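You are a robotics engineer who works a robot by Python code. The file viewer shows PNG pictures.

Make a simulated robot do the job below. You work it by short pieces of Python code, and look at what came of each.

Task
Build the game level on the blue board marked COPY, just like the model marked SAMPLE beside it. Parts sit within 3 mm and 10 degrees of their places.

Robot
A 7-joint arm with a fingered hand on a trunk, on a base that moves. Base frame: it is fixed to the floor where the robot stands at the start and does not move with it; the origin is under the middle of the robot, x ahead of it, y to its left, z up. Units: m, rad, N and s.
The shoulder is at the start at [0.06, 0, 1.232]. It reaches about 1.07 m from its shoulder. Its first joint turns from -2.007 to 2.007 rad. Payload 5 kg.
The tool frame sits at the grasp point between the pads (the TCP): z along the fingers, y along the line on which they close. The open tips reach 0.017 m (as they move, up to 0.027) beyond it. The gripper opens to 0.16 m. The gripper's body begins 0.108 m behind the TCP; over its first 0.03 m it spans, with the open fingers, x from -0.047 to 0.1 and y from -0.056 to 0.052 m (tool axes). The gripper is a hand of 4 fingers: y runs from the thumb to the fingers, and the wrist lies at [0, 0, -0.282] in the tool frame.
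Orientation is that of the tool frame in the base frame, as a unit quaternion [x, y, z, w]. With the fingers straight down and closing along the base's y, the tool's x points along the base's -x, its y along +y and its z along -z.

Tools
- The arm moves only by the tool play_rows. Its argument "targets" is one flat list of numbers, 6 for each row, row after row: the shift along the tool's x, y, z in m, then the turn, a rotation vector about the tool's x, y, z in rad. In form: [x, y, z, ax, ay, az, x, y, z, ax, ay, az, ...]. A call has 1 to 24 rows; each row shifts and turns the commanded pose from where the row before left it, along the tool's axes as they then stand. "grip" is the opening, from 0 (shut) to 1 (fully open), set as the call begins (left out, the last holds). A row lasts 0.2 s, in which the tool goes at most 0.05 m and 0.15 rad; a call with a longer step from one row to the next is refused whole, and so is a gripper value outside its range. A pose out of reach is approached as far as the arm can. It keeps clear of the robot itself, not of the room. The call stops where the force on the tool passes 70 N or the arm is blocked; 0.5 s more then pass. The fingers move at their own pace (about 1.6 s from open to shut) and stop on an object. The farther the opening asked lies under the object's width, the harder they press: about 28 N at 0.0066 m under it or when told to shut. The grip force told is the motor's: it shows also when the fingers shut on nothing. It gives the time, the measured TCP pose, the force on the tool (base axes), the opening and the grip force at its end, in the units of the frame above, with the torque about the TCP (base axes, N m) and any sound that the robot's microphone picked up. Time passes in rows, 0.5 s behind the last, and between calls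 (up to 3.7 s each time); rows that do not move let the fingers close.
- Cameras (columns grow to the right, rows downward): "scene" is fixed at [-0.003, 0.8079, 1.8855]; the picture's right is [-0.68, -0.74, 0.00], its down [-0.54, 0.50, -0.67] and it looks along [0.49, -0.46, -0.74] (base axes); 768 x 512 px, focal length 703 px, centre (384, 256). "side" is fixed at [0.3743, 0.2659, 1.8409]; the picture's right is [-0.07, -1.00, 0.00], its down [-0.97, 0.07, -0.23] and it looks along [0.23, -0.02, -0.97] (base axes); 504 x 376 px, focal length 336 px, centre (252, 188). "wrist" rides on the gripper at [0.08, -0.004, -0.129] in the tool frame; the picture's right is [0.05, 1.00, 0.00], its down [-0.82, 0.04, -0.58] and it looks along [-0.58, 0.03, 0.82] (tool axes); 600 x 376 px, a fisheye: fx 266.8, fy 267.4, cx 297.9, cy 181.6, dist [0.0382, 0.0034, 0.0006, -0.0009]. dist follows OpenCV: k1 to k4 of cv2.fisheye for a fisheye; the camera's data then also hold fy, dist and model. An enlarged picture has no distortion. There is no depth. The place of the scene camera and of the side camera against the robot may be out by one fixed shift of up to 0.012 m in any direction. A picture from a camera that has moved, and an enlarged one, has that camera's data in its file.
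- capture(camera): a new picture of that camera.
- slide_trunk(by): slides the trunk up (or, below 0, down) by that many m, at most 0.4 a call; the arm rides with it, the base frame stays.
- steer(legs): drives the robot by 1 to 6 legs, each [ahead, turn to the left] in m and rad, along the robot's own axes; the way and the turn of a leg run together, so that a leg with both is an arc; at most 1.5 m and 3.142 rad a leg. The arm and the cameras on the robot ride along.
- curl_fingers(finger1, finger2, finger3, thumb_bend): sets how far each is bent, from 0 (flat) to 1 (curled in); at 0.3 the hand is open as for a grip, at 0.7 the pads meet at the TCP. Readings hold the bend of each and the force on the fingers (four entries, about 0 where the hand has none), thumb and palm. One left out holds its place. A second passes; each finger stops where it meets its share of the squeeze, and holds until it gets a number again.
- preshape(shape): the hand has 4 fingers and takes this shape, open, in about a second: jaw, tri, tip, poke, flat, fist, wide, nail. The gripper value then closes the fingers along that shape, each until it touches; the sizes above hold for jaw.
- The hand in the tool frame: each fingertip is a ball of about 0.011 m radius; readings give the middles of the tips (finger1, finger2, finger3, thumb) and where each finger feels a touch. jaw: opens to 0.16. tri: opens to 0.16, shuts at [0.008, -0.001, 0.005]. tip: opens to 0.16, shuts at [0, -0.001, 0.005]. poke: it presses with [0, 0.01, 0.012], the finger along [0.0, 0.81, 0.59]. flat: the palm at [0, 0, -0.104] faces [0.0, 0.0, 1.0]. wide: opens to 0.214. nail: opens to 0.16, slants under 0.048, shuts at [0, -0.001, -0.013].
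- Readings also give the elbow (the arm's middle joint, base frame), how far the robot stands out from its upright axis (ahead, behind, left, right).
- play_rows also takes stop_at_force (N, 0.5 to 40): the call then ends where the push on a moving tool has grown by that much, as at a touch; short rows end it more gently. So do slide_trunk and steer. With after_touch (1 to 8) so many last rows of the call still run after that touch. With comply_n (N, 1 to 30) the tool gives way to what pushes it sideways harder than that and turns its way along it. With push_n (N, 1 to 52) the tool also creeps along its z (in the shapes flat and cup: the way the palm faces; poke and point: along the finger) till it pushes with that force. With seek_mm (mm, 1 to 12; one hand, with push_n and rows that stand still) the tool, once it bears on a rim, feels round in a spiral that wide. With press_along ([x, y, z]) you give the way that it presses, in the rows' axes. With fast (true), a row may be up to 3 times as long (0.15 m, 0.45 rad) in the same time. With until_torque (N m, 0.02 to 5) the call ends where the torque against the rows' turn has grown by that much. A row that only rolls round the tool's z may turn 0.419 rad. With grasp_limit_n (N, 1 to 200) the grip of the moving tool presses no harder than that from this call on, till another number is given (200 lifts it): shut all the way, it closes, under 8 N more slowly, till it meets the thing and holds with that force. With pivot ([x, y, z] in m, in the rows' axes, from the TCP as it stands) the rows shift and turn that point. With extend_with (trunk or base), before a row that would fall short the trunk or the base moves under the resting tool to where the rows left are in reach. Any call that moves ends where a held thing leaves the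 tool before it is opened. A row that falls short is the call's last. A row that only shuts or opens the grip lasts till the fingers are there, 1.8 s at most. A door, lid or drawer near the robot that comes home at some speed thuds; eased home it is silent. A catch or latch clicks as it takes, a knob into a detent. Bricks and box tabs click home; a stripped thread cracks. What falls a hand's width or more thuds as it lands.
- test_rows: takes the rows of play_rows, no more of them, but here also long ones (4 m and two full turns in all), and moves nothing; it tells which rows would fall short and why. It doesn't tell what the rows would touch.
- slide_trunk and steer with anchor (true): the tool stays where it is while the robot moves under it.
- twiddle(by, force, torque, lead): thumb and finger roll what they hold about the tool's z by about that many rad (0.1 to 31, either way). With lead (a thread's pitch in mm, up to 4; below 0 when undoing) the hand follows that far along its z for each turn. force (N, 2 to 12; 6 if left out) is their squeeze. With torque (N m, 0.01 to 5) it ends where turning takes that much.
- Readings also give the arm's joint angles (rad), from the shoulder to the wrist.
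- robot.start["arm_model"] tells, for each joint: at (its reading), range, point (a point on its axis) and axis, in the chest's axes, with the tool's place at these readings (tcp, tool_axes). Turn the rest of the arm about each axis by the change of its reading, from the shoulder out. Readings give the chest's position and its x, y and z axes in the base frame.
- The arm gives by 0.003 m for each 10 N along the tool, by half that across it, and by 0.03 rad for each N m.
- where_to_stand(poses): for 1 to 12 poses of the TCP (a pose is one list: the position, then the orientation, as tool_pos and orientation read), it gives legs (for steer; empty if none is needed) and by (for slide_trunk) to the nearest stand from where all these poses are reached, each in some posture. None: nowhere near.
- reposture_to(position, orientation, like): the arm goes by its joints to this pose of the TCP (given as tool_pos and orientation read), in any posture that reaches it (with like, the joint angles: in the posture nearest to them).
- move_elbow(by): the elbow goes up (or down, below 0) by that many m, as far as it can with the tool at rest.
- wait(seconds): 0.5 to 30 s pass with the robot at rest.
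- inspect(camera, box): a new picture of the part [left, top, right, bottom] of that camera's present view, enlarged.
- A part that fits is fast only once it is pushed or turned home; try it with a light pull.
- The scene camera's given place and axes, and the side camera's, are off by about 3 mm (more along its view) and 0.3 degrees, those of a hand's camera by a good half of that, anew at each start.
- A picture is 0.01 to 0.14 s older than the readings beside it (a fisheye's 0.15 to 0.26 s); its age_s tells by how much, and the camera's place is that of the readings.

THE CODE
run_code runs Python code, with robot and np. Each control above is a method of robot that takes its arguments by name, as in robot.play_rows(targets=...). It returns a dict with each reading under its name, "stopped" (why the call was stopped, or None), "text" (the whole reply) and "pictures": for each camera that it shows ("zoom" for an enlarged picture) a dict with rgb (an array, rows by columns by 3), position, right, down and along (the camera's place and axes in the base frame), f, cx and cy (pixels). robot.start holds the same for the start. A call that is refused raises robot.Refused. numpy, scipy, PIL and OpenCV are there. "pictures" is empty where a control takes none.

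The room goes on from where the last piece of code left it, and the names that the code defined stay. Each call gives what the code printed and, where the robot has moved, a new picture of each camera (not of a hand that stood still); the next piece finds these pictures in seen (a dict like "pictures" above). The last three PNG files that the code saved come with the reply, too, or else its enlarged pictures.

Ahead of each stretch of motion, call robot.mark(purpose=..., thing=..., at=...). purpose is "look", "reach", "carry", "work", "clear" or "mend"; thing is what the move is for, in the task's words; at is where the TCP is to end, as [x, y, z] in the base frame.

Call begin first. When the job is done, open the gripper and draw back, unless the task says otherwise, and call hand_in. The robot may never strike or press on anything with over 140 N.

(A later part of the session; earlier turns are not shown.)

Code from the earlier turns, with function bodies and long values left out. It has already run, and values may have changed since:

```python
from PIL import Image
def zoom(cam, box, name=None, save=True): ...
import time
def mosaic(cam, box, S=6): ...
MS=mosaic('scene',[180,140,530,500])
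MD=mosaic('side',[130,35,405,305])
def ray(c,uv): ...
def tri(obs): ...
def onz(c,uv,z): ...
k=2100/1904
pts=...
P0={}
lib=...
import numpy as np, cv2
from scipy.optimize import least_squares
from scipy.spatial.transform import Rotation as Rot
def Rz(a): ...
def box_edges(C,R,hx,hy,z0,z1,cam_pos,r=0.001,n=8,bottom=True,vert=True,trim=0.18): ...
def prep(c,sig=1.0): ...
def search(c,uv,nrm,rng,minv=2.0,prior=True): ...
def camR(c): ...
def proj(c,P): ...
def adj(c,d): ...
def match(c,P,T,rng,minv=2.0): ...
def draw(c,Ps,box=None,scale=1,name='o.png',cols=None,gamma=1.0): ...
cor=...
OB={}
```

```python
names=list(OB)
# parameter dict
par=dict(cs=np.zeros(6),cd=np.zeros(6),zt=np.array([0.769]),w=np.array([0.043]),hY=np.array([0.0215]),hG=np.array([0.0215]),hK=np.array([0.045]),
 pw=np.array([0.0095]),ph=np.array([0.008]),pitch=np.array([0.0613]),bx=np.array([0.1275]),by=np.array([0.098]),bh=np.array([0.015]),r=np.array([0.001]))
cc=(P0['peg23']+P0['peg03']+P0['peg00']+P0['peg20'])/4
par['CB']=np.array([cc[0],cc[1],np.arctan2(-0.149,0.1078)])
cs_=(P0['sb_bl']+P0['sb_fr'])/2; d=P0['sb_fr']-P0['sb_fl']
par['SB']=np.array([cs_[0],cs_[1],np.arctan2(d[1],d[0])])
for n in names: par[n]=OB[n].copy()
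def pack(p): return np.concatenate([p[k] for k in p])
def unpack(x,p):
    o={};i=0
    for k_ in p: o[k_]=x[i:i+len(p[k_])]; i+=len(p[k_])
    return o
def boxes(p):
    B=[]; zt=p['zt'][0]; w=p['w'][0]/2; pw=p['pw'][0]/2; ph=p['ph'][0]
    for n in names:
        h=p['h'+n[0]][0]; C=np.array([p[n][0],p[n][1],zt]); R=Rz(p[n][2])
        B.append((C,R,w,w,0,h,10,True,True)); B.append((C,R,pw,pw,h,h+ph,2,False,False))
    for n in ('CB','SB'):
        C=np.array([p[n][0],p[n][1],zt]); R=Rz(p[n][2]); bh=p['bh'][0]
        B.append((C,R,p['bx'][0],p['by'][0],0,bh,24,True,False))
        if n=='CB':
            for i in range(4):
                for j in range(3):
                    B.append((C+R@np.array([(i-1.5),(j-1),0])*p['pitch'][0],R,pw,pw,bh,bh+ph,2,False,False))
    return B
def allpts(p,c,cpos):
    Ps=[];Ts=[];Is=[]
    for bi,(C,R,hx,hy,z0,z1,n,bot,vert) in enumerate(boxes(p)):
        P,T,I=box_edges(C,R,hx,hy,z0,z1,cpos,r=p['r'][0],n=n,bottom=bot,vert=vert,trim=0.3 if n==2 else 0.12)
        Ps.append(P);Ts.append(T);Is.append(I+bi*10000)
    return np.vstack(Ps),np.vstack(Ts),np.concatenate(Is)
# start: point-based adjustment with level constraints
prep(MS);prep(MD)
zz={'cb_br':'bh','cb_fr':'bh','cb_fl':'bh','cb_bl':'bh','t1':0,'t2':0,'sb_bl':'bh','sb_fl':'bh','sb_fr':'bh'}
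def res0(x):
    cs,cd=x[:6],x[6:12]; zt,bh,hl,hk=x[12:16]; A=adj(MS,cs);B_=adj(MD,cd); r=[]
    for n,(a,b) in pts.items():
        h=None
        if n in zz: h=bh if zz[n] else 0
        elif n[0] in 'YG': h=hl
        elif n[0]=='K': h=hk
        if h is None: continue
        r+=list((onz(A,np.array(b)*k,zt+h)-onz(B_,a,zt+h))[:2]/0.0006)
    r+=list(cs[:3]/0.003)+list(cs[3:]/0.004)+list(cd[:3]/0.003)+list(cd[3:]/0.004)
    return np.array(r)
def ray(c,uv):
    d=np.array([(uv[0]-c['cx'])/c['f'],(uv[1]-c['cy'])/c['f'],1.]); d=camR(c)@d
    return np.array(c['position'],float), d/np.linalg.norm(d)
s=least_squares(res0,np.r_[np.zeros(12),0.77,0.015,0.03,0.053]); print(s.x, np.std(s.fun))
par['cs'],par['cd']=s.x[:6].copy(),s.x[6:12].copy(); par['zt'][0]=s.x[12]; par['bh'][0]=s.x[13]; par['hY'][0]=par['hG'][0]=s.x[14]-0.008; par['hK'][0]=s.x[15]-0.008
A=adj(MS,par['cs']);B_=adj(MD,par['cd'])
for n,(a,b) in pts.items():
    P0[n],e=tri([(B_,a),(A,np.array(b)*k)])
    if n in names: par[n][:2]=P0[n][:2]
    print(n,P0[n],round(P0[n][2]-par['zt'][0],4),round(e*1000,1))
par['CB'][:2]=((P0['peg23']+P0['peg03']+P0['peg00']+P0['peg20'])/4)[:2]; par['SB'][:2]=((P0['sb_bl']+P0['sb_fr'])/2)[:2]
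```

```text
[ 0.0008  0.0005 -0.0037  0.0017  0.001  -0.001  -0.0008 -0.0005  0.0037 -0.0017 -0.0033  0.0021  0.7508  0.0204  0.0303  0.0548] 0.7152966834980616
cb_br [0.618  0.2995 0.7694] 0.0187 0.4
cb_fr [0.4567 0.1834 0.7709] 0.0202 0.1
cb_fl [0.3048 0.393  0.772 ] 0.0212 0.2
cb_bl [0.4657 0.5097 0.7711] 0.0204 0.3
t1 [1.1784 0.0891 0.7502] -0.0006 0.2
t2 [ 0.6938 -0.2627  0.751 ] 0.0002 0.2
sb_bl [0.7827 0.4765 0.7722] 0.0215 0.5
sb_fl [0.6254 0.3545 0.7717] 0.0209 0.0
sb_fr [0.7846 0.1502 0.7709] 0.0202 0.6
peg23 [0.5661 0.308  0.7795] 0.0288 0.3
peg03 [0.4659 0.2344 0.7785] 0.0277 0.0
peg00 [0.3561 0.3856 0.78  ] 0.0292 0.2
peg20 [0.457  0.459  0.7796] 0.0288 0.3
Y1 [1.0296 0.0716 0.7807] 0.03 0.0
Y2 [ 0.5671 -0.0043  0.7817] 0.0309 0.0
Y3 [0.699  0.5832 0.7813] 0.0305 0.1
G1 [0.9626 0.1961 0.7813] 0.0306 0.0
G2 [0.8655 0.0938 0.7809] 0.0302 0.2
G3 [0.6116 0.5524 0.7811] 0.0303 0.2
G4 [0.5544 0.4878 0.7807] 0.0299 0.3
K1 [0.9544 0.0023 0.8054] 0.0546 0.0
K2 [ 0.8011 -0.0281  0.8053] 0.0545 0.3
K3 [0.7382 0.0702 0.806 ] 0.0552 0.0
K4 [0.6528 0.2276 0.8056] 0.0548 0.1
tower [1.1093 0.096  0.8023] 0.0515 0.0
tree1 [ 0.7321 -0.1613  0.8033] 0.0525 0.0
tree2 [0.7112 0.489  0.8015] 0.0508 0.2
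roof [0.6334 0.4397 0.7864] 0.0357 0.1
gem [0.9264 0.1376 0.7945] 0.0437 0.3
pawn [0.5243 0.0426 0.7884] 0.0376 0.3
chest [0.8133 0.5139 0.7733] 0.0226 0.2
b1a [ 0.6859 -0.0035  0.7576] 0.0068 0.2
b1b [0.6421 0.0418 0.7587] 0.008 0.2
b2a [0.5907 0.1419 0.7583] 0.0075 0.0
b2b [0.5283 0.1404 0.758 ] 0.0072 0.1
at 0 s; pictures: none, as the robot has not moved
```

```python
par['pitch'][0]=0.0622; par['w'][0]=0.044; par['bx'][0]=0.1295; par['by'][0]=0.0995
d=P0['peg03']-P0['peg00']; par['CB'][2]=np.arctan2(d[1],d[0])
def bundle(par,rng):
    cams=[(MS,'cs'),(MD,'cd')]; M=[]
    for c,kk in cams:
        ca=adj(c,par[kk]); P,T,I=allpts(par,ca,c['position'])
        q,n,ok,b=match(ca,P,T,rng,3.0); M.append((I[ok],q[ok],n[ok]))
    def res(x):
        p=unpack(x,par); r=[]
        for (c,kk),(I,q,n) in zip(cams,M):
            P,T,I2=allpts(p,None,c['position']); idx=np.searchsorted(I2,I); idx=np.clip(idx,0,len(I2)-1)
            rr=((proj(adj(c,p[kk]),P[idx])-q)*n).sum(1); rr[I2[idx]!=I]=0
            r.append(rr/0.7)
            r.append(p[kk][:3]/0.003); r.append(p[kk][3:]/0.004)
        r.append((p['r']-0.001)/0.0003)
        return np.concatenate(r)
    s=least_squares(res,pack(par),loss='soft_l1',f_scale=1.0,x_scale=0.001,max_nfev=12)
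    return unpack(s.x,par),s
t0=time.time()
for rng in (7,4,3):
    par,s=bundle(par,rng); print(rng,np.median(abs(s.fun))*0.7,time.time()-t0)
for k_,v in par.items(): print(k_,v, np.degrees(v[2]).round(2) if len(v)==3 else '')
A=adj(MS,par['cs']);B_=adj(MD,par['cd'])
draw(A,[allpts(par,None,MS['position'])[0]],[700,100,2000,1400],1,'o1.png');
```

```text
7 0.37155947173030673 10.780165433883667
4 0.34484492754710294 15.116095542907715
3 0.3106080735942411 20.607390880584717
cs [ 0.0008  0.0007 -0.0033  0.0028  0.0011 -0.0009] 
cd [-0.0008 -0.0007  0.0033 -0.0015 -0.0043  0.0025] 
zt [0.746] 
w [0.0441] 
hY [0.0237] 
hG [0.0237] 
hK [0.0479] 
pw [0.0096] 
ph [0.0078] 
pitch [0.0623] 
bx [0.1299] 
by [0.1002] 
bh [0.0218] 
r [0.001] 
CB [ 0.4626  0.3465 -0.9428] -54.02
SB [ 0.7864  0.3131 -0.913 ] -52.31
Y1 [ 1.0329  0.0711 -0.2739] -15.7
Y2 [ 0.5688 -0.0057  0.554 ] 31.74
Y3 [ 0.7012  0.5843 -0.667 ] -38.22
G1 [ 0.9661  0.1955 -0.6343] -36.34
G2 [ 0.8682  0.093  -0.2371] -13.58
G3 [0.6134 0.5531 0.646 ] 37.01
G4 [ 0.5555  0.4887 -0.3567] -20.44
K1 [ 0.958   0.0009 -0.6251] -35.81
K2 [ 0.8036 -0.0292 -0.2162] -12.39
K3 [ 0.7405  0.0692 -0.517 ] -29.62
K4 [ 0.6547  0.2275 -0.7152] -40.98
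at 0 s; pictures: o1.png
```

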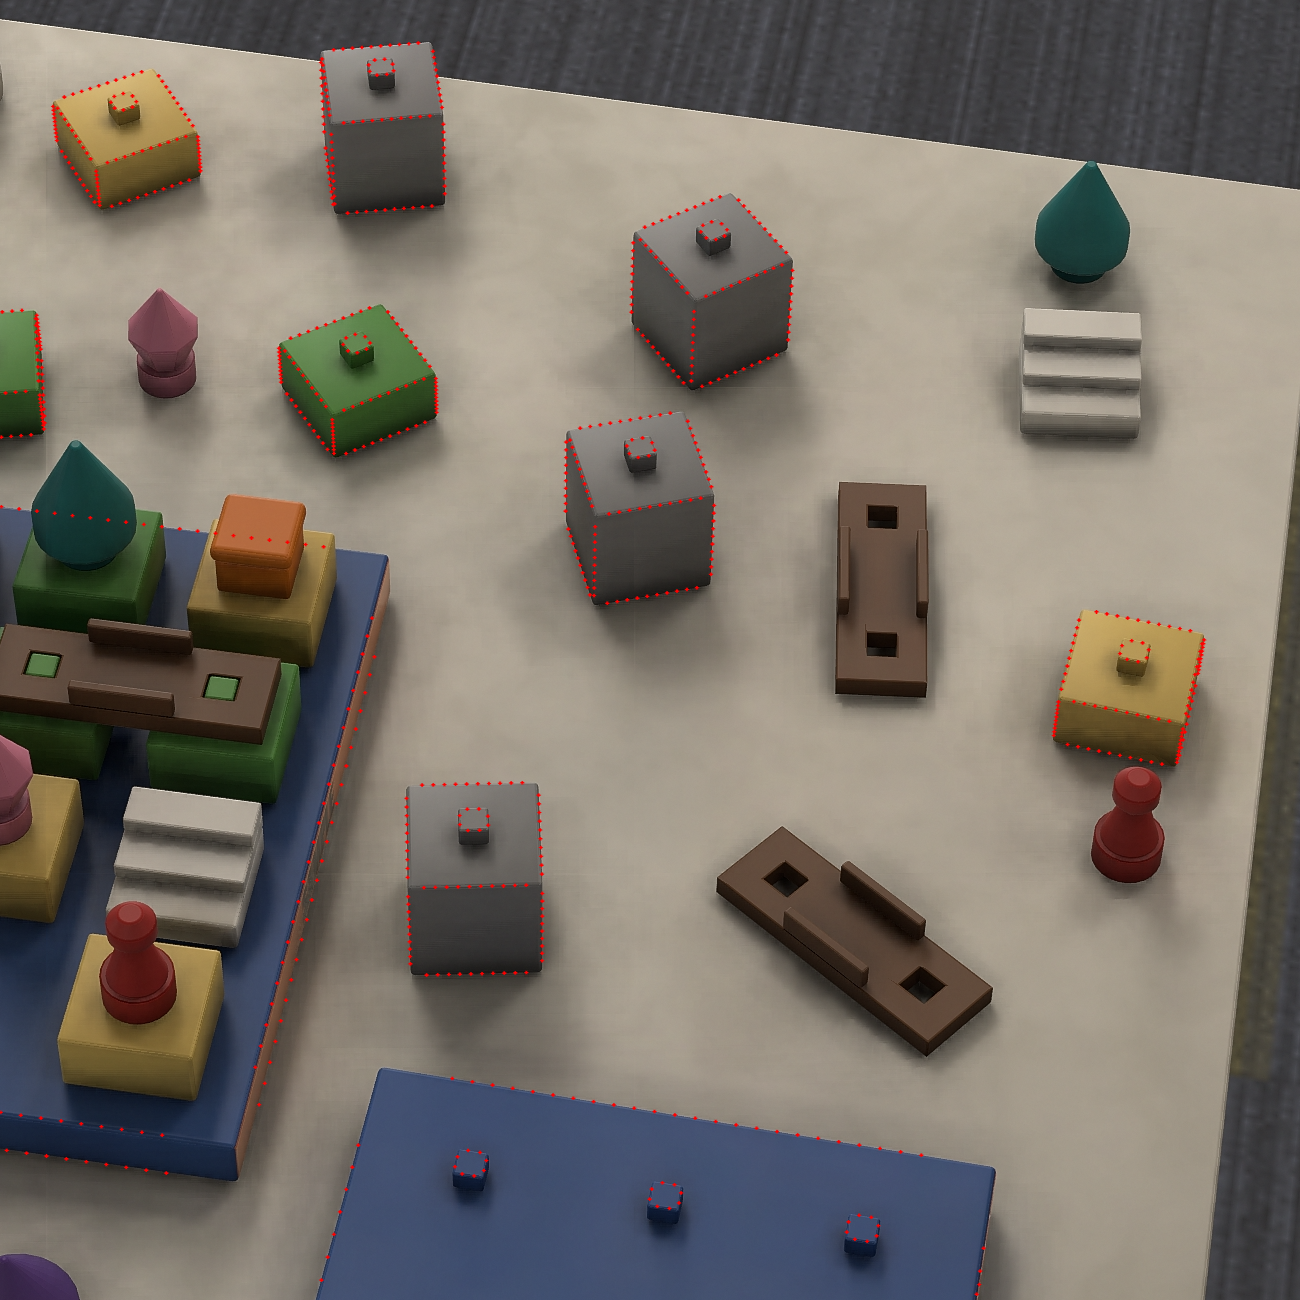

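```python
A=adj(MS,par['cs']);B_=adj(MD,par['cd']); ZT=par['zt'][0]
for n,(a,b) in pts.items():
    P0[n],e=tri([(B_,a),(A,np.array(b)*k)])
def crop(c,P,half,out=400,gamma=0.75):
    u=proj(c,P)[0]; d=np.linalg.norm(np.asarray(P)-c['position']); px=half*c['f']/d
    s=out/(2*px); M=np.array([[s,0,out/2-s*u[0]+0.5*(s-1)],[0,s,out/2-s*u[1]+0.5*(s-1)]])
    im=cv2.warpAffine(c['rgb'],M,(out,out),flags=cv2.INTER_CUBIC)
    c2={k_:c[k_] for k_ in('position','right','down','along')}; c2.update(f=c['f']*s,cx=(c['cx']-u[0])*s+out/2,cy=(c['cy']-u[1])*s+out/2,rgb=(255*(im/255.)**gamma).astype(np.uint8))
    return c2
def look_at(c,P,half,out=400,gamma=0.75,up=(0,0,1)):
    "virtual camera looking straight at P, upright"
    o=np.asarray(c['position']); z=np.asarray(P)-o; d=np.linalg.norm(z); z/=d
    x=np.cross(z,up); x/=np.linalg.norm(x); y=np.cross(z,x); f=out/2/half*d
    c2=dict(position=o,right=x,down=y,along=z,f=f,cx=out/2,cy=out/2)
    K1=np.array([[c['f'],0,c['cx']-.5],[0,c['f'],c['cy']-.5],[0,0,1]]);K2=np.array([[f,0,out/2-.5],[0,f,out/2-.5],[0,0,1]])
    H=K2@np.array([x,y,z])@camR(c)@np.linalg.inv(K1)
    im=cv2.warpPerspective(c['rgb'],H,(out,out),flags=cv2.INTER_CUBIC)
    c2['rgb']=(255*(im/255.)**gamma).astype(np.uint8); return c2
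def grid(ims,nc):
    while len(ims)%nc: ims=ims+[np.zeros_like(ims[0])]
    return np.vstack([np.hstack(ims[i:i+nc]) for i in range(0,len(ims),nc)])
def save(im,n): Image.fromarray(im).save(n)
ims=[]
P0['stairs']=onz(B_,(1356,780),ZT+0.016)
LV={}
for n in ['tower','tree1','tree2','roof','gem','pawn','chest','stairs']:
    c2=look_at(A,[P0[n][0],P0[n][1],ZT+0.02],0.04,480); LV[n]=c2; ims.append(c2['rgb']); print(n,P0[n],P0[n][2]-ZT, 'elev',np.degrees(np.arcsin(-c2['along'][2])))
save(grid(ims,4),'o1.png')
```

```text
tower [1.1131 0.0955 0.7983] 0.05223272836121107 elev 40.13633137644982
tree1 [ 0.7348 -0.163   0.7987] 0.05262350601560184 elev 42.466702059358155
tree2 [0.7131 0.4898 0.7985] 0.05242573320035049 elev 54.9456774577124
roof [0.6351 0.4402 0.7832] 0.037130740665677675 elev 56.59526707668006
gem [0.9294 0.1372 0.7906] 0.044552330012548436 elev 44.187615424923145
pawn [0.5259 0.0419 0.7844] 0.03840838627295995 elev 50.1682451590614
chest [0.8155 0.5147 0.7702] 0.024147811240176953 elev 52.10004711591066
stairs [ 0.6866 -0.1086  0.762 ] 0.015999999999999903 elev 44.21747274328705
at 0 s; pictures: o1.png
```

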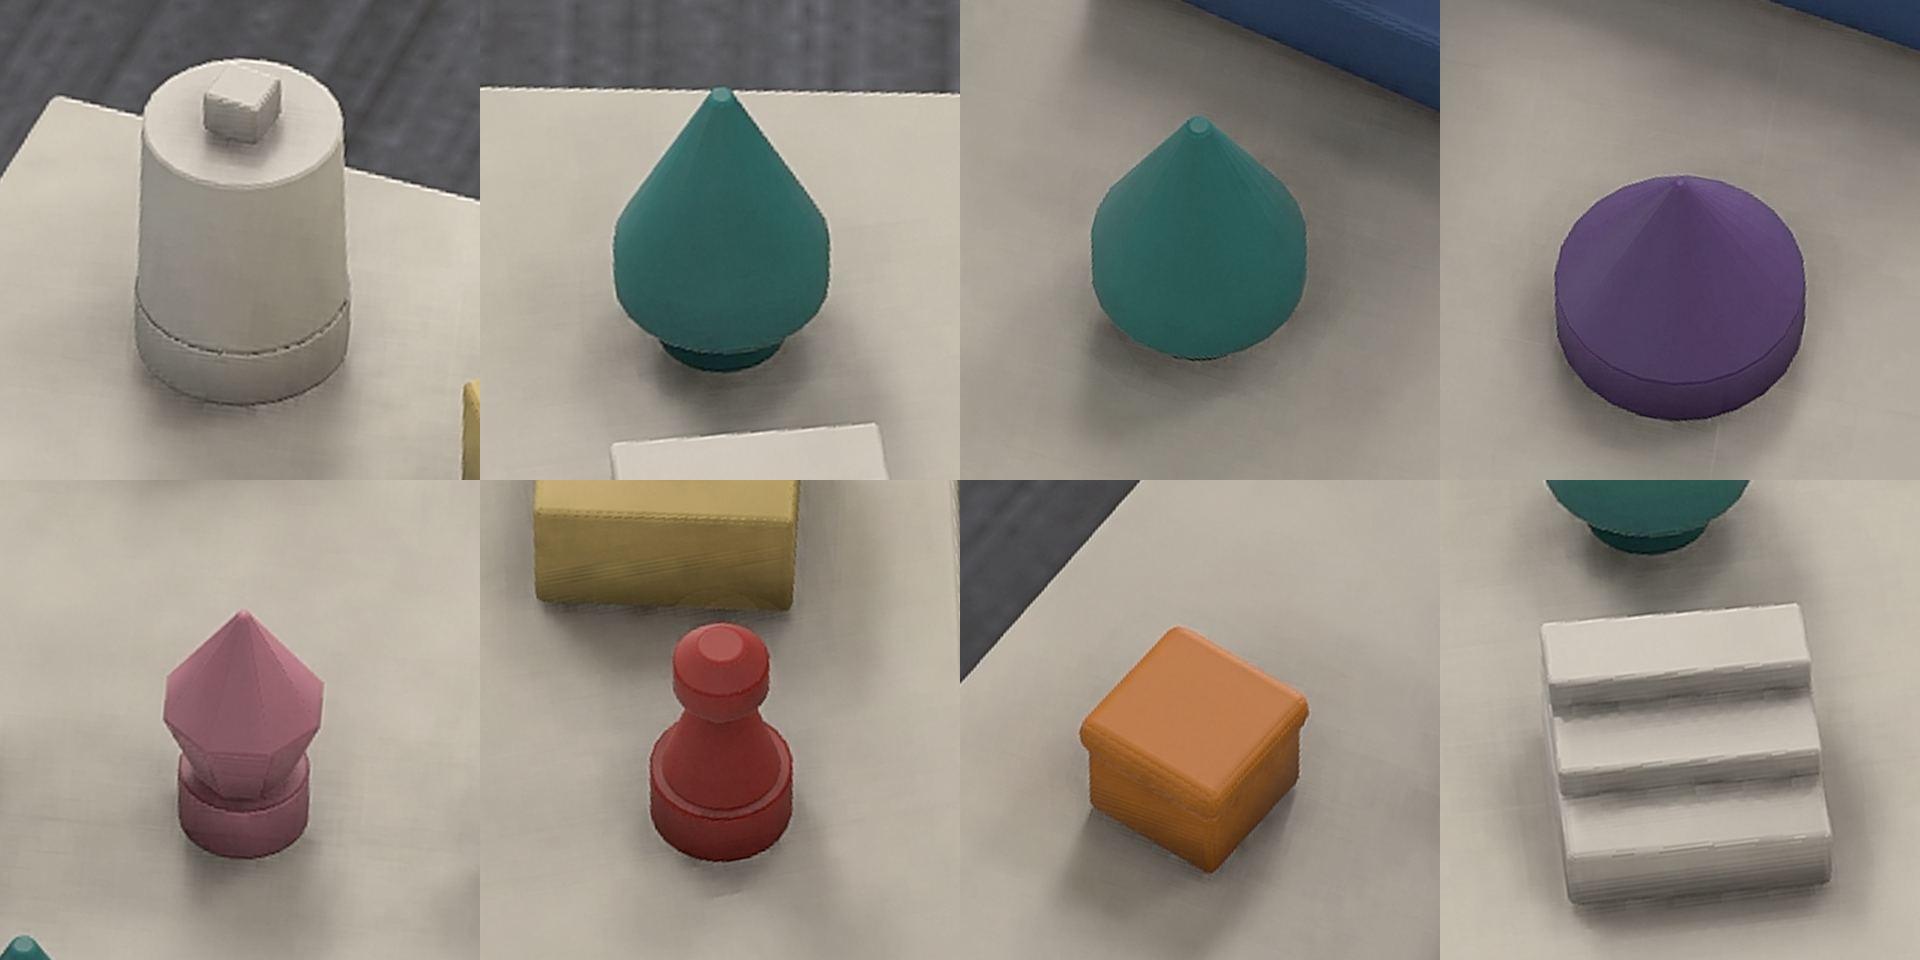

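```python
z1=zoom('scene',[490,230,768,512],'r1')
z2=zoom('side',[230,260,460,376],'r2')
z3=zoom('wrist',[280,0,600,260],'r3')
print({a:b for a,b in z3.items() if a!='rgb'})
```

```text
{'position': array([ 0.3082, -0.3419,  1.0616]), 'right': array([-0.0512,  0.9987,  0.0015]), 'down': array([0.8161, 0.041 , 0.5765]), 'along': array([ 0.5757,  0.0307, -0.8171]), 'f': 226.2, 'cx': 114.7, 'cy': 484.9, 'age_s': 0.165}
at 0 s; pictures: 048_zoom.png, 049_zoom.png, 050_zoom.png
```

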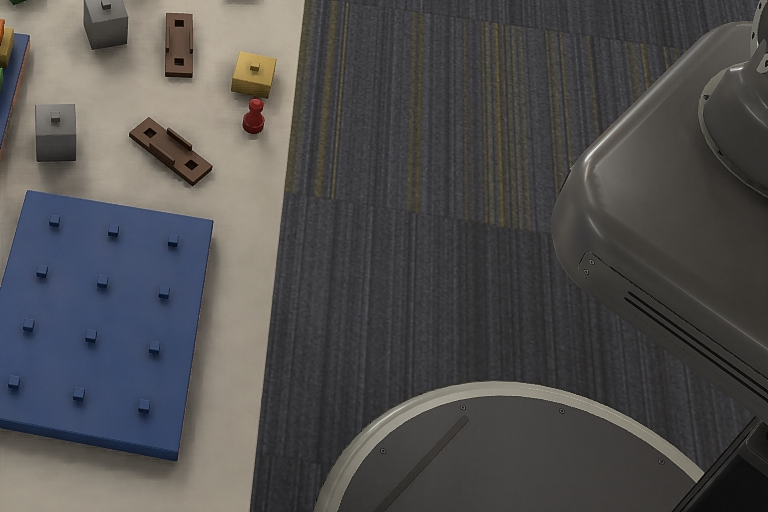

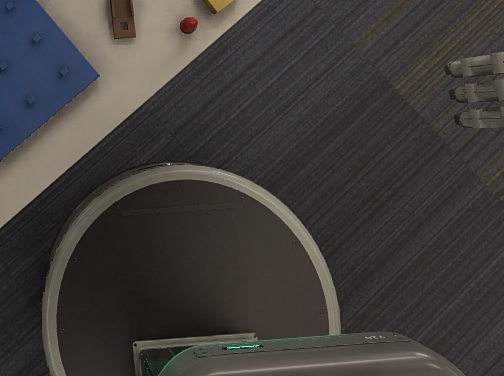

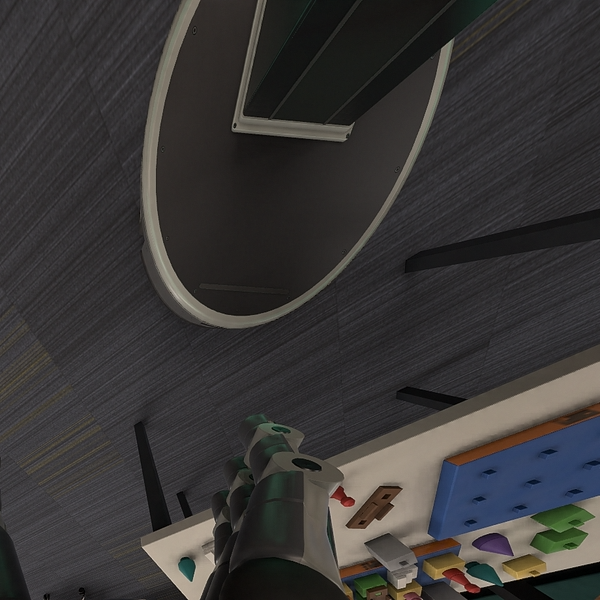

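```python
for n,uv in dict(nr=(140,425),fr=(182,494),nl=(408,265),fl=(399,394)).items(): print(n,onz(z3,uv,0))
# column corners, base rim
print('col R',tri([(z3,(234,128)),(z2,(256,334))]), 'col L',tri([(z3,(349,138)),(z2,(134,342))]))
for uv in [(44,320),(170,165),(341,320),(90,200),(280,200)]: print('rim',onz(z2,uv,0.22))
print('trunk front', tri([(z1,(570,172)),(z2,(243,346))]))
for uv in [(553,235),(578,280),(640,325),(760,412)]:
    print([onz(z1,uv,z).round(3) for z in (0.85,0.9,0.95,1.0)])
th=par['CB'][2]; U=np.array([np.cos(th),np.sin(th),0]); V=np.array([-np.sin(th),np.cos(th),0])
def Rdown(yaw):
    "tool down; yaw = heading of the tool's y axis in the base frame"
    y=np.array([np.cos(yaw),np.sin(yaw),0]); z=np.array([0,0,-1.]); return np.array([np.cross(y,z),y,z]).T
def quat(R): return Rot.from_matrix(R).as_quat()
far=[(1.113,0.0955),(1.033,0.071),(0.958,0.0),(0.8155,0.5147),(0.701,0.584),(0.613,0.553),(0.735,-0.163),(0.526,0.042),(0.356,0.386),(0.466,0.234)]
poses=[[x,y,0.765,*quat(Rdown(th+np.pi))] for x,y in far]
r=robot.where_to_stand(poses=[[float(a) for a in p] for p in poses]); print(r['text'])
```

```text
nr [ 0.6956 -0.1978  0.    ]
fr [1.102  0.0989 0.    ]
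nl [0.089  0.6504 0.    ]
fl [0.4942 0.9454 0.    ]
col R (array([-0.0324, -0.1149,  0.2664]), np.float64(0.0001488778981744264)) col L (array([-0.0305,  0.1256,  0.2689]), np.float64(0.0011518756826743334))
rim [0.0118 0.3001 0.22  ]
rim [0.2963 0.0118 0.22  ]
rim [-0.0307 -0.302   0.22  ]
rim [0.2374 0.1874 0.22  ]
rim [ 0.2092 -0.2114  0.22  ]
trunk front (array([0.1711, 0.0976, 1.068 ]), np.float64(0.007400497302595714))
[array([ 0.193, -0.006,  0.85 ]), array([0.183, 0.033, 0.9  ]), array([0.174, 0.073, 0.95 ]), array([0.165, 0.112, 1.   ])]
[array([0.149, 0.02 , 0.85 ]), array([0.141, 0.058, 0.9  ]), array([0.134, 0.096, 0.95 ]), array([0.127, 0.134, 1.   ])]
[array([0.084, 0.02 , 0.85 ]), array([0.08 , 0.058, 0.9  ]), array([0.075, 0.096, 0.95 ]), array([0.071, 0.134, 1.   ])]
[array([-0.032,  0.02 ,  0.85 ]), array([-0.031,  0.058,  0.9  ]), array([-0.03 ,  0.096,  0.95 ]), array([-0.028,  0.134,  1.   ])]
legs: [[0.0, 0.197], [0.3824, 0.0], [0.0, -0.197]]
by: 0.1
at 0 s; pictures: scene, wrist, side
```

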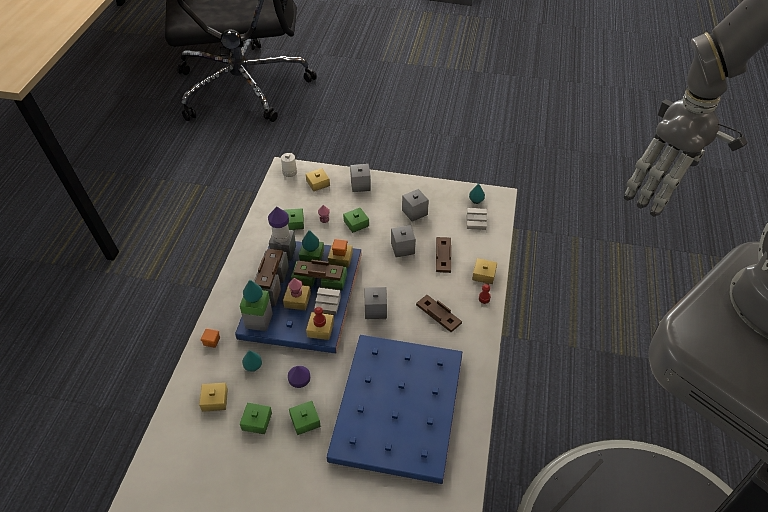

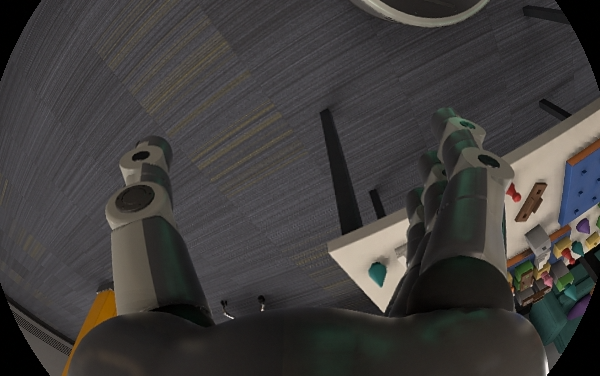

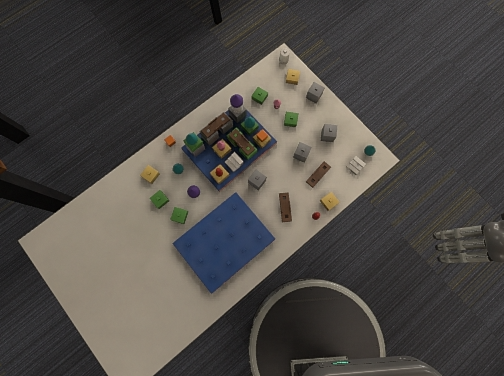

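```python
LOG=[]
def show(r,keys=('t','tool_pos','orientation','contact_force','grip_width','gripper_force','finger forces','fingertips','joint angles','stopped')):
    print({k_:r.get(k_) for k_ in keys})
robot.mark(purpose='reach',thing='the parts of the game level',at=[0.6085,-0.3384,0.9324])
r=robot.preshape(shape='tip'); print(r['text']); LOG.append(r)
r=robot.steer(legs=[[0.22,0.0]]); print(r['text']); LOG.append(r); ST=r
```

```text
t: 0.9
tool_pos: [0.3885, -0.3384, 0.9324]
orientation: [0.0, 1.0, 0.0, 0.0]
contact_force: [0.1, -0.1, 0.8]
wrist_torque: [-0.04, -0.02, 0.0]
grip_width: 0.1598
gripper_force: 0.1
shape: tip
bend: [0.01, 0.3, 0.01, 0.25]
finger forces: [0.1, 0.0, 0.0, 0.0, 0.0, 0.0]
fingertips: [[0.0293, 0.1239, -0.0136], [-0.0005, 0.0898, 0.0074], [-0.0296, 0.1244, -0.0143], [0.0004, -0.093, 0.0039]]
joint angles: [0.977, 0.579, 0.208, 2.053, -0.382, 0.616, -2.339]
elbow: [0.2054, -0.1983, 1.532]
trunk travel left (down, up): [-0.841, 0.149]
robot x, y, heading: [-0.0019, 0.0021, 0.001]
stands out: [0.455, 0.302, 0.345, 0.447]
chest position: [0.0006, -0.0001, 1.2323]
chest axes: [[1.0, 0.0, 0.0], [0.0, 1.0, 0.0001], [0.0, -0.0001, 1.0]]
t: 2.6
tool_pos: [0.6052, -0.3396, 0.9331]
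orientation: [0.0, 1.0, 0.0, 0.0]
contact_force: [-0.1, 0.4, 0.2]
wrist_torque: [-0.01, -0.01, -0.04]
grip_width: 0.1598
gripper_force: 0.1
shape: tip
bend: [0.02, 0.3, 0.02, 0.3]
finger forces: [0.1, 0.1, 0.0, 0.1, 0.1, 0.1]
fingertips: [[0.0298, 0.1252, -0.0152], [-0.0005, 0.0898, 0.0074], [-0.0302, 0.1246, -0.0148], [0.0004, -0.093, 0.0039]]
joint angles: [0.977, 0.579, 0.206, 2.051, -0.382, 0.616, -2.339]
elbow: [0.419, -0.1946, 1.5366]
trunk travel left (down, up): [-0.841, 0.149]
robot x, y, heading: [0.217, 0.0005, 0.001]
stands out: [0.455, 0.302, 0.345, 0.447]
chest position: [0.2165, -0.0008, 1.2318]
chest axes: [[1.0, 0.0, 0.0007], [0.0, 1.0, 0.0001], [-0.0007, -0.0001, 1.0]]
at 3 s; pictures: scene, wrist, side
```

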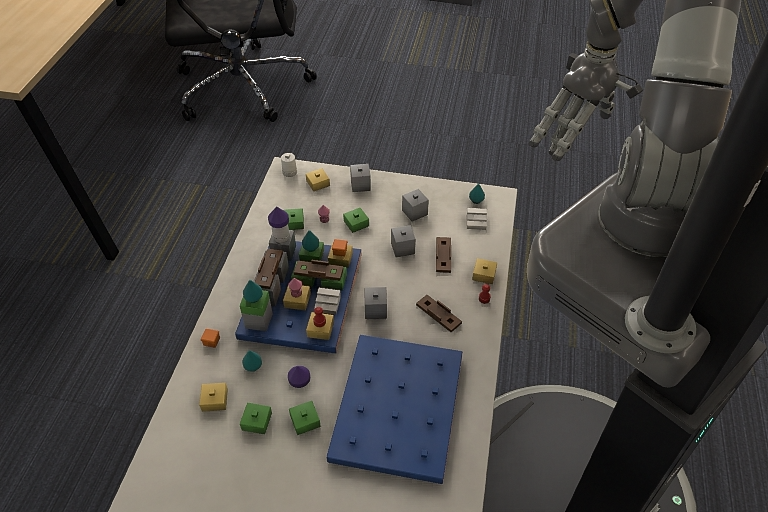

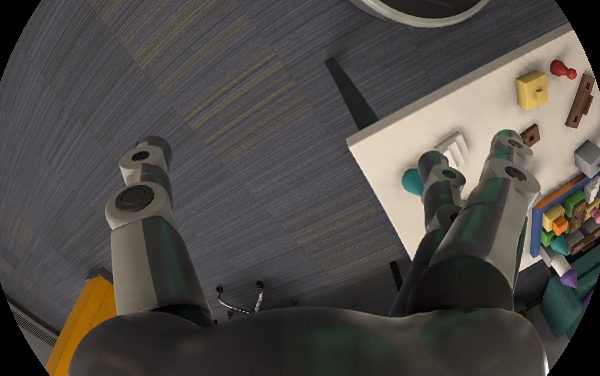

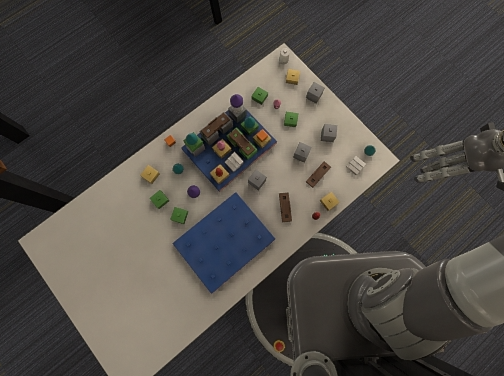

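```python
lib2 = r'''
mm=0.001
def BX(x,y,hx,hy,z0,z1,r=1.0,n=8,**k): return dict(t='b',c=np.array([x,y,0])*mm,hx=hx*mm,hy=hy*mm,z0=z0*mm,z1=z1*mm,r=r*mm,n=n,**k)
def RV(prof,rings=None): return dict(t='r',p=np.array(prof,float)*mm,rings=rings)
def HOLE(x,y,h,z): return dict(t='h',c=np.array([x,y,z])*mm,h=h*mm)
def PEG(z,x=0,y=0): return BX(x,y,4.8,4.8,z,z+7.9,1.0,2,bottom=False,vert=False,trim=0.3)
def inside(model,Q,sh=0.0004):
    m=np.zeros(Q.shape[:-1],bool)
    for p in model:
        if p['t']=='b':
            q=Q-p['c']; m|=(abs(q[...,0])<p['hx']-sh)&(abs(q[...,1])<p['hy']-sh)&(q[...,2]>p['z0']-1e-4)&(q[...,2]<p['z1']-sh)
        elif p['t']=='r':
            z=p['p'][:,1]+np.arange(len(p['p']))*1e-7; rr=np.interp(Q[...,2],z,p['p'][:,0],left=0,right=0)
            m|=np.hypot(Q[...,0],Q[...,1])<rr-sh
    return m
def rev_edges(p,cp,nr=36):
    P=[];T=[]; pr=p['p']; az=np.arctan2(cp[1],cp[0]); D=np.hypot(cp[0],cp[1])
    a=az+np.arange(nr)*2*np.pi/nr
    for i,(r,z) in enumerate(pr):
        if p['rings'] is not None and i not in p['rings']: continue
        aa=a if r>0.006 else a[::4]
        P.append(np.c_[r*np.cos(aa),r*np.sin(aa),np.full(len(aa),z)]); T.append(np.c_[-np.sin(aa),np.cos(aa),0*aa])
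    for (r0,z0),(r1,z1) in zip(pr[:-1],pr[1:]):
        if z1-z0<0.003: continue
        s=(r1-r0)/(z1-z0); cs=(r0+s*(cp[2]-z0))/D
        n=max(2,int((z1-z0)/0.003)); t=(np.arange(n)+.5)/n
        cs=np.clip(cs,-1,1)
        for sg in(-1,1):
            b=az+sg*np.arccos(cs); r=r0+(r1-r0)*t
            P.append(np.c_[r*np.cos(b),r*np.sin(b),z0+(z1-z0)*t]); T.append(np.tile([s*np.cos(b),s*np.sin(b),1],(n,1)))
    return np.vstack(P),np.vstack(T)
def model_edges(model,cp,vis=True):
    "edges in the part's frame, seen from cp (part's frame)"
    Ps=[];Ts=[]
    for p in model:
        if p['t']=='b':
            P,T,I=box_edges(p['c'],np.eye(3),p['hx'],p['hy'],p['z0'],p['z1'],cp,r=p['r'],n=p['n'],bottom=p.get('bottom',True),vert=p.get('vert',True),trim=p.get('trim',0.1))
        elif p['t']=='r': P,T=rev_edges(p,cp)
        else:
            h=p['h']; P=[];T=[]
            for t in(-.4,0,.4):
                P+=[[t*h,h,0],[t*h,-h,0],[h,t*h,0],[-h,t*h,0]]; T+=[[1,0,0],[1,0,0],[0,1,0],[0,1,0]]
            P=np.array(P)+p['c']; T=np.array(T,float)
        Ps.append(P);Ts.append(T)
    P=np.vstack(Ps);T=np.vstack(Ts)
    if vis:
        d=cp-P; d/=np.linalg.norm(d,axis=1)[:,None]
        Q=P[:,None]+d[:,None]*np.arange(0.001,0.07,0.001)[None,:,None]
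        ok=~inside(model,Q).any(1); P=P[ok];T=T[ok]
    return P,T
def occluded(P,cpos,others,caps=()):
    d=cpos-P; L=np.linalg.norm(d,axis=1); d=d/L[:,None]; bad=np.zeros(len(P),bool)
    Q=P[:,None]+d[:,None]*np.arange(0.002,0.2,0.002)[None,:,None]
    for model,C,R in others:
        rel=C+[0,0,0.02]-P; t=(rel*d).sum(1); near=np.linalg.norm(rel-t[:,None]*d,axis=1)<0.075
        if near.any(): bad[near]|=inside(model,(Q[near]-C)@R,-0.0008).any(1)
    for c,r in caps:
        rel=c-P; t=np.clip((rel*d).sum(1),0,L); bad|=np.linalg.norm(rel-t[:,None]*d,axis=1)<r
    return bad
def fit_pose(model,C,R,cams,free=(0,1,5),rngs=(3,1.5,0.8),others=(),caps=(),minv=3.0,prior=None,ret=False):
    "rngs in mm; free: indices of (x,y,z,rx,ry,rz), turns about the part's point 15 mm up"
    C=np.array(C,float);R=np.array(R,float); free=list(free); piv=np.array([0,0,0.015]); C0=C.copy();R0=R.copy()
    for rng in rngs:
        M=[]
        for c in cams:
            P,T=model_edges(model,(c['position']-C)@R); Pw=P@R.T+C; ok0=~occluded(Pw,c['position'],others,caps)
            P=P[ok0];Pw=Pw[ok0];T=T[ok0]
            if len(P)==0: continue
            ppm=c['f']/((C-c['position'])@camR(c)[:,2])*0.001
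            q,n,ok,b=match(c,Pw,T@R.T,max(2.0,rng*ppm),minv); M.append((c,P[ok],q[ok],n[ok],ppm))
        def ap(x):
            d=np.zeros(6); d[free]=x; R2=Rot.from_rotvec(d[3:]).as_matrix()@R
            return C+R@piv+d[:3]-R2@piv,R2
        def res(x):
            C2,R2=ap(x); r=[((proj(c,P@R2.T+C2)-q)*n).sum(1)/ppm/0.2 for c,P,q,n,ppm in M if len(P)]
            if prior is not None: r.append(np.r_[C2+R2@piv-C0-R0@piv,Rot.from_matrix(R2@R0.T).as_rotvec()]/prior)
            return np.concatenate(r)
        s=least_squares(res,np.zeros(len(free)),loss='cauchy' if rng<2 else 'soft_l1',x_scale=0.001)
        C,R=ap(s.x)
    info=dict(n=[len(m[1]) for m in M],med=round(float(np.median(abs(s.fun))*0.2),3),inl=int((abs(s.fun)<1.5).sum()))
    if ret: info['M']=M
    return C,R,info
def yaw_of(R): return np.arctan2(R[1,0],R[0,0])
def overlay(c,items,name=None,gamma=0.8,scale=1,caps=()):
    Ps=[]
    for model,C,R in items:
        P,T=model_edges(model,(c['position']-C)@R); Pw=P@R.T+C
        Ps.append(Pw[~occluded(Pw,c['position'],[i for i in items if i[1] is not C],caps)])
    return draw(c,Ps,None,scale,name,gamma=gamma)
'''
open('lib2.py','w').write(lib2); exec(lib2)
MOD={}
MOD['Y']=MOD['G']=[BX(0,0,22,22,0,23.8,1.0,10),PEG(23.8)]
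MOD['K']=[BX(0,0,22,22,0,47.9,1.0,10),PEG(47.9)]
def mk(kind,q):
    if kind=='tower': return [RV([(q[0],0),(q[0],q[1]),(q[2],q[1]),(q[3],q[4])],[0,1,3]),PEG(q[4])]
    if kind=='tree': return [RV([(q[0],0),(q[0],q[1]),(q[2],q[1]),(q[3],q[4]),(q[5],q[6])],[0,2,4])]
    if kind=='roof': return [RV([(q[0],0),(q[0],q[1]),(1,q[2])],[0,1])]
    if kind=='gem': return [RV([(q[0],0),(q[0],q[1]),(q[2],q[1]),(q[3],q[4]),(0.8,q[5])],[0,1,3])]
    if kind=='pawn': return [RV([(q[0],0),(q[0],q[1]),(10,q[1]),(5,q[2]-2),(q[3],q[2]),(q[3],q[4]),(q[5],q[6])],[0,1,4,5,6])]
    if kind=='chest': return [BX(0,0,q[0],q[1],0,q[2],1.0,6),BX(0,0,q[3],q[4],q[2],q[5],2.0,6,vert=False)]
    if kind=='stairs': return [BX(0,0,q[0],q[1],0,q[2],1.0,8),BX(q[0]/3,0,q[0]*2/3,q[1],q[2],q[3],0.7,6,bottom=False,vert=False),BX(q[0]*2/3,0,q[0]/3,q[1],q[3],q[4],0.7,6,bottom=False,vert=False)]
    if kind=='bridge': return [BX(0,0,q[0],q[1],0,q[2],0.3,14),BX(0,q[3],q[4],q[5],q[2],q[6],1.0,6,bottom=False,vert=False),BX(0,-q[3],q[4],q[5],q[2],q[6],1.0,6,bottom=False,vert=False),HOLE(q[8],0,q[7],q[2]),HOLE(-q[8],0,q[7],q[2])]
SH=dict(tower=[18,10.5,17.3,16.7,45],tree=[11,11,17.5,18,20,1.8,52.5],roof=[21,11,37],gem=[11,10.5,8.5,13,24.6,44.5],pawn=[12,10.5,28,8,34,3.5,38.4],
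        chest=[13,13,18,14.3,14.3,24],stairs=[22,22,12,18,24],bridge=[47,15,8,13,18,2,15,5.8,31.1])
KIND={n:n[0] for n in names}; KIND.update(tower='tower',tree1='tree',tree2='tree',roof='roof',gem='gem',pawn='pawn',chest='chest',stairs='stairs',b1='bridge',b2='bridge')
for kd in SH: MOD[kd]=mk(kd,SH[kd])
W={}
for n in names: W[n]=(np.array([par[n][0],par[n][1],ZT]),Rz(par[n][2]))
for n in ['tower','tree1','tree2','roof','gem','pawn']: W[n]=(np.array([P0[n][0],P0[n][1],ZT]),np.eye(3))
def ang(a,b): return np.arctan2(b[1]-a[1],b[0]-a[0])
W['chest']=(np.array([*P0['chest'][:2],ZT]),Rz(ang(onz(B_,(205,631),ZT+.024),onz(B_,(245,600),ZT+.024))))
W['stairs']=(np.array([*P0['stairs'][:2],ZT]),Rz(ang(onz(B_,(1297,790),ZT+.012),onz(B_,(1357,725),ZT+.024))))
for b in('b1','b2'): W[b]=(np.array([*((P0[b+'a']+P0[b+'b'])/2)[:2],ZT]),Rz(ang(P0[b+'b'],P0[b+'a'])))
W['tower']=(W['tower'][0],Rz(ang(onz(B_,(920,96),ZT+.052),onz(B_,(931,86),ZT+.052))))
ims=[]
for n in ['tower','tree1','roof','gem','pawn','chest','stairs','b1']:
    fr=(0,1) if KIND[n] in('tree','roof','gem','pawn') else (0,1,5)
    C,R,info=fit_pose(MOD[KIND[n]],*W[n],[A,B_],free=fr,rngs=(2,1.2)); W[n]=(C,R); print(n,C,np.degrees(yaw_of(R)).round(1),info)
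    c2=look_at(A,C+[0,0,0.02],0.04 if n!='b1' else 0.055,480); ims.append(overlay(c2,[(MOD[KIND[n]],C,R)],gamma=1))
save(grid(ims,4),'o1.png')
```

```text
tower [1.113  0.0951 0.746 ] -54.9 {'n': [115, 115], 'med': 0.334, 'inl': 108}
tree1 [ 0.7344 -0.1631  0.746 ] 0.0 {'n': [71, 54], 'med': 0.152, 'inl': 99}
roof [0.6335 0.4412 0.746 ] 0.0 {'n': [71, 65], 'med': 0.14, 'inl': 104}
gem [0.9279 0.1376 0.746 ] 0.0 {'n': [95, 99], 'med': 0.213, 'inl': 120}
pawn [0.5249 0.0428 0.746 ] 0.0 {'n': [117, 120], 'med': 0.241, 'inl': 134}
chest [0.8155 0.5153 0.746 ] -55.7 {'n': [63, 50], 'med': 0.349, 'inl': 52}
stairs [ 0.6857 -0.1091  0.746 ] -46.7 {'n': [95, 98], 'med': 0.219, 'inl': 120}
b1 [0.6671 0.0183 0.746 ] -45.9 {'n': [176, 148], 'med': 0.593, 'inl': 103}
at 3 s; pictures: o1.png
```

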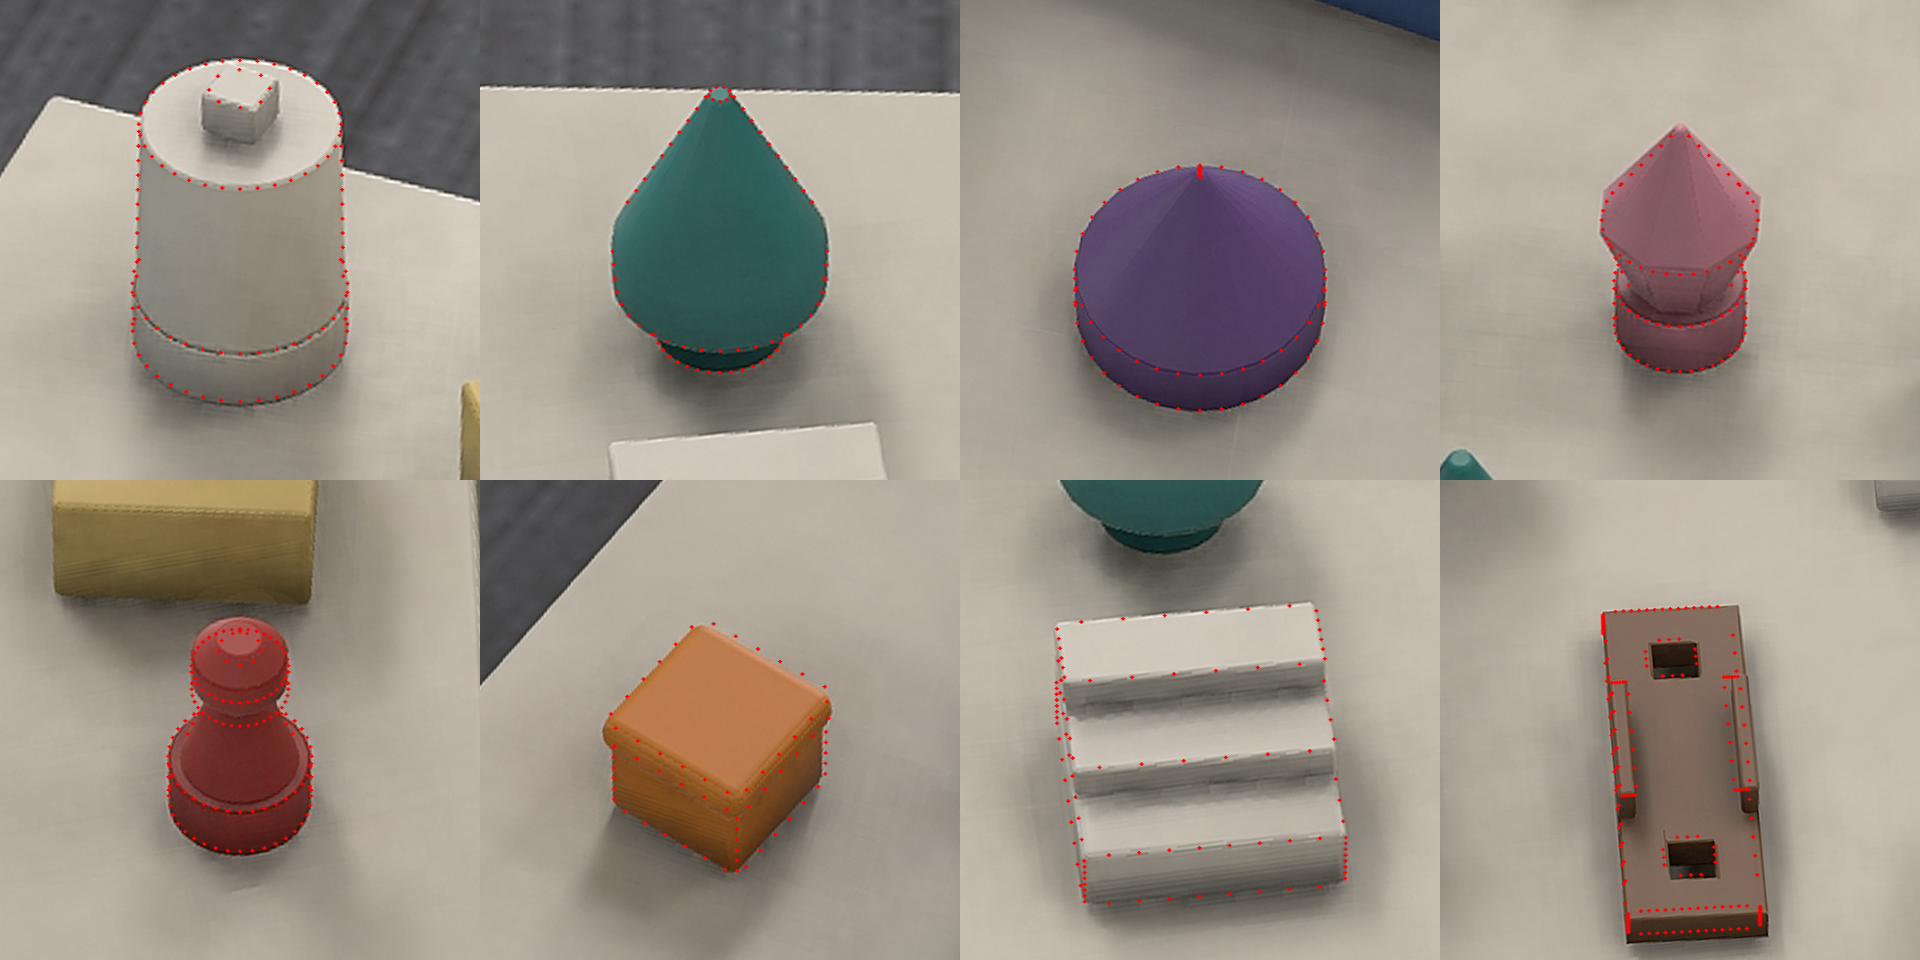

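```python
def fit_shape(kind,ns,cams_of,rngs=(2,1.2,0.8),sig=1.5):
    q0=np.array(SH[kind],float); q=q0.copy()
    rnd=kind in('tree','roof','gem','pawn')
    for rng in rngs:
        M=[]
        for j,n in enumerate(ns):
            C,R=W[n]
            for c in cams_of:
                cp=(c['position']-C)@R; m=mk(kind,q)
                P,T=model_edges(m,cp,vis=False); d=cp-P; d/=np.linalg.norm(d,axis=1)[:,None]
                vis=~inside(m,P[:,None]+d[:,None]*np.arange(0.001,0.07,0.001)[None,:,None]).any(1)
                ppm=c['f']/((C-c['position'])@camR(c)[:,2])*0.001
                qq,nn,ok,b=match(c,P@R.T+C,T@R.T,max(2,rng*ppm),3.0); ok&=vis
                J=[]
                for i in range(len(q)):
                    dq=q.copy(); dq[i]+=1e-4; P2,_=model_edges(mk(kind,dq),cp,vis=False)
                    J.append((P2-P)/1e-4 if P2.shape==P.shape else 0*P)
                M.append((j,c,P[ok],np.array(J)[:,ok],qq[ok],nn[ok],ppm))
        def res(x):
            r=[(q+x[:len(q)]-q0)/sig]
            for j,c,P,J,qq,nn,ppm in M:
                d=x[len(q)+3*j:][:3]; C,R=W[ns[j]]
                Pw=(P+np.tensordot(x[:len(q)],J,1))@(Rz(0 if rnd else d[2]*0.02)@R).T+C+[d[0]*mm,d[1]*mm,0]
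                r.append(((proj(c,Pw)-qq)*nn).sum(1)/ppm/0.2)
            r.append(x[len(q):]/20)
            return np.concatenate(r)
        s=least_squares(res,np.zeros(len(q)+3*len(ns)),loss='soft_l1')
        q=q+s.x[:len(q)]
        for j,n in enumerate(ns):
            d=s.x[len(q)+3*j:][:3]; C,R=W[n]; W[n]=(C+[d[0]*mm,d[1]*mm,0],Rz(0 if rnd else d[2]*0.02)@R)
    SH[kind]=list(q.round(2)); MOD[kind]=mk(kind,q); print(kind,q.round(1),np.median(abs(s.fun))*0.2)
SH['bridge']=[49,15,8,13.6,18,1.5,15,5.6,31.1]; SH['pawn']=[12,10.5,29.5,8,35.5,3.5,39.5]; SH['gem']=[11,10.5,8.5,13,26,44.5]; SH['chest']=[13,12.5,18,14.5,13.8,24]
for kd,ns in dict(tower=['tower'],tree=['tree1','tree2'],roof=['roof'],gem=['gem'],pawn=['pawn'],chest=['chest'],stairs=['stairs'],bridge=['b1','b2']).items():
    fit_shape(kd,ns,[A,B_])
for n in W: print(n,W[n][0],np.degrees(yaw_of(W[n][1])).round(1))
PITCH=par['pitch'][0]; BH=par['bh'][0]
# slot: (row, col, height, yaw against the board)
SLOT=dict(y00=('Y',0,0,0,0),s01=('stairs',0,1,0,0),g02=('G',0,2,0,0),y03=('Y',0,3,0,0),y11=('Y',1,1,0,0),g12=('G',1,2,0,0),g13=('G',1,3,0,0),
 k20=('K',2,0,0,0),k21=('K',2,1,0,0),k22=('K',2,2,0,0),k23=('K',2,3,0,0),g20=('G',2,0,48,0),t20=('tree',2,0,71.8,0),t13=('tree',1,3,23.8,0),
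 pawn=('pawn',0,0,23.8,0),gem=('gem',1,1,23.8,0),chest=('chest',0,3,23.8,0),tower=('tower',2,3,47.9,0),roof=('roof',2,3,92.7,0),
 bf=('bridge',0.5,2,23.8,np.pi/2),bb=('bridge',2,1.5,47.9,0))
def slot_pose(s,board):
    kd,r_,c_,h,y=SLOT[s]; C,R=board
    return C+R@np.array([(c_-1.5)*PITCH,(r_-1)*PITCH,BH+h*mm]),R@Rz(y)
SB=(np.array([*par['SB'][:2],ZT]),Rz(par['SB'][2])); CB=(np.array([*par['CB'][:2],ZT]),Rz(par['CB'][2]))
SAMPLE=[(MOD[SLOT[s][0]],*slot_pose(s,SB)) for s in SLOT]
c2=look_at(A,SB[0]+[0,0,0.06],0.175,1400); overlay(c2,SAMPLE,'o1.png',gamma=1);
```

```text
tower [18.1 11.1 17.6 16.4 46.4] 0.11842480054087204
tree [11.2 10.8 18.  18.  19.5  1.6 52.3] 0.07371311720769809
roof [20.9 11.2 37. ] 0.14253925865330733
gem [11.  10.9  8.4 13.3 26.5 45.9] 0.10737009580354417
pawn [11.9 11.7 31.8  7.9 38.5  3.7 42.8] 0.13017480838753848
chest [13.2 12.8 21.5 14.4 14.3 22.5] 0.12990750796181594
stairs [22.4 22.  12.6 17.4 23.7] 0.15899533284506018
bridge [48.2 16.1  8.3 14.2 17.7  1.9 16.8  5.6 31.2] 0.11739151951199552
Y1 [1.0329 0.0711 0.746 ] -15.7
Y2 [ 0.5688 -0.0057  0.746 ] 31.7
Y3 [0.7012 0.5843 0.746 ] -38.2
G1 [0.9661 0.1955 0.746 ] -36.3
G2 [0.8682 0.093  0.746 ] -13.6
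G3 [0.6134 0.5531 0.746 ] 37.0
G4 [0.5555 0.4887 0.746 ] -20.4
K1 [0.958  0.0009 0.746 ] -35.8
K2 [ 0.8036 -0.0292  0.746 ] -12.4
K3 [0.7405 0.0692 0.746 ] -29.6
K4 [0.6547 0.2275 0.746 ] -41.0
tower [1.112  0.0957 0.746 ] -56.2
tree1 [ 0.7347 -0.1635  0.746 ] 0.0
tree2 [0.7137 0.4897 0.746 ] 0.0
roof [0.6335 0.4412 0.746 ] 0.0
gem [0.9276 0.1377 0.746 ] 0.0
pawn [0.5244 0.0437 0.746 ] 0.0
chest [0.8159 0.5156 0.746 ] -55.8
stairs [ 0.6858 -0.1091  0.746 ] -46.8
b1 [0.6655 0.0186 0.746 ] -46.2
b2 [0.5609 0.1405 0.746 ] 1.7
at 3 s; pictures: o1.png
```

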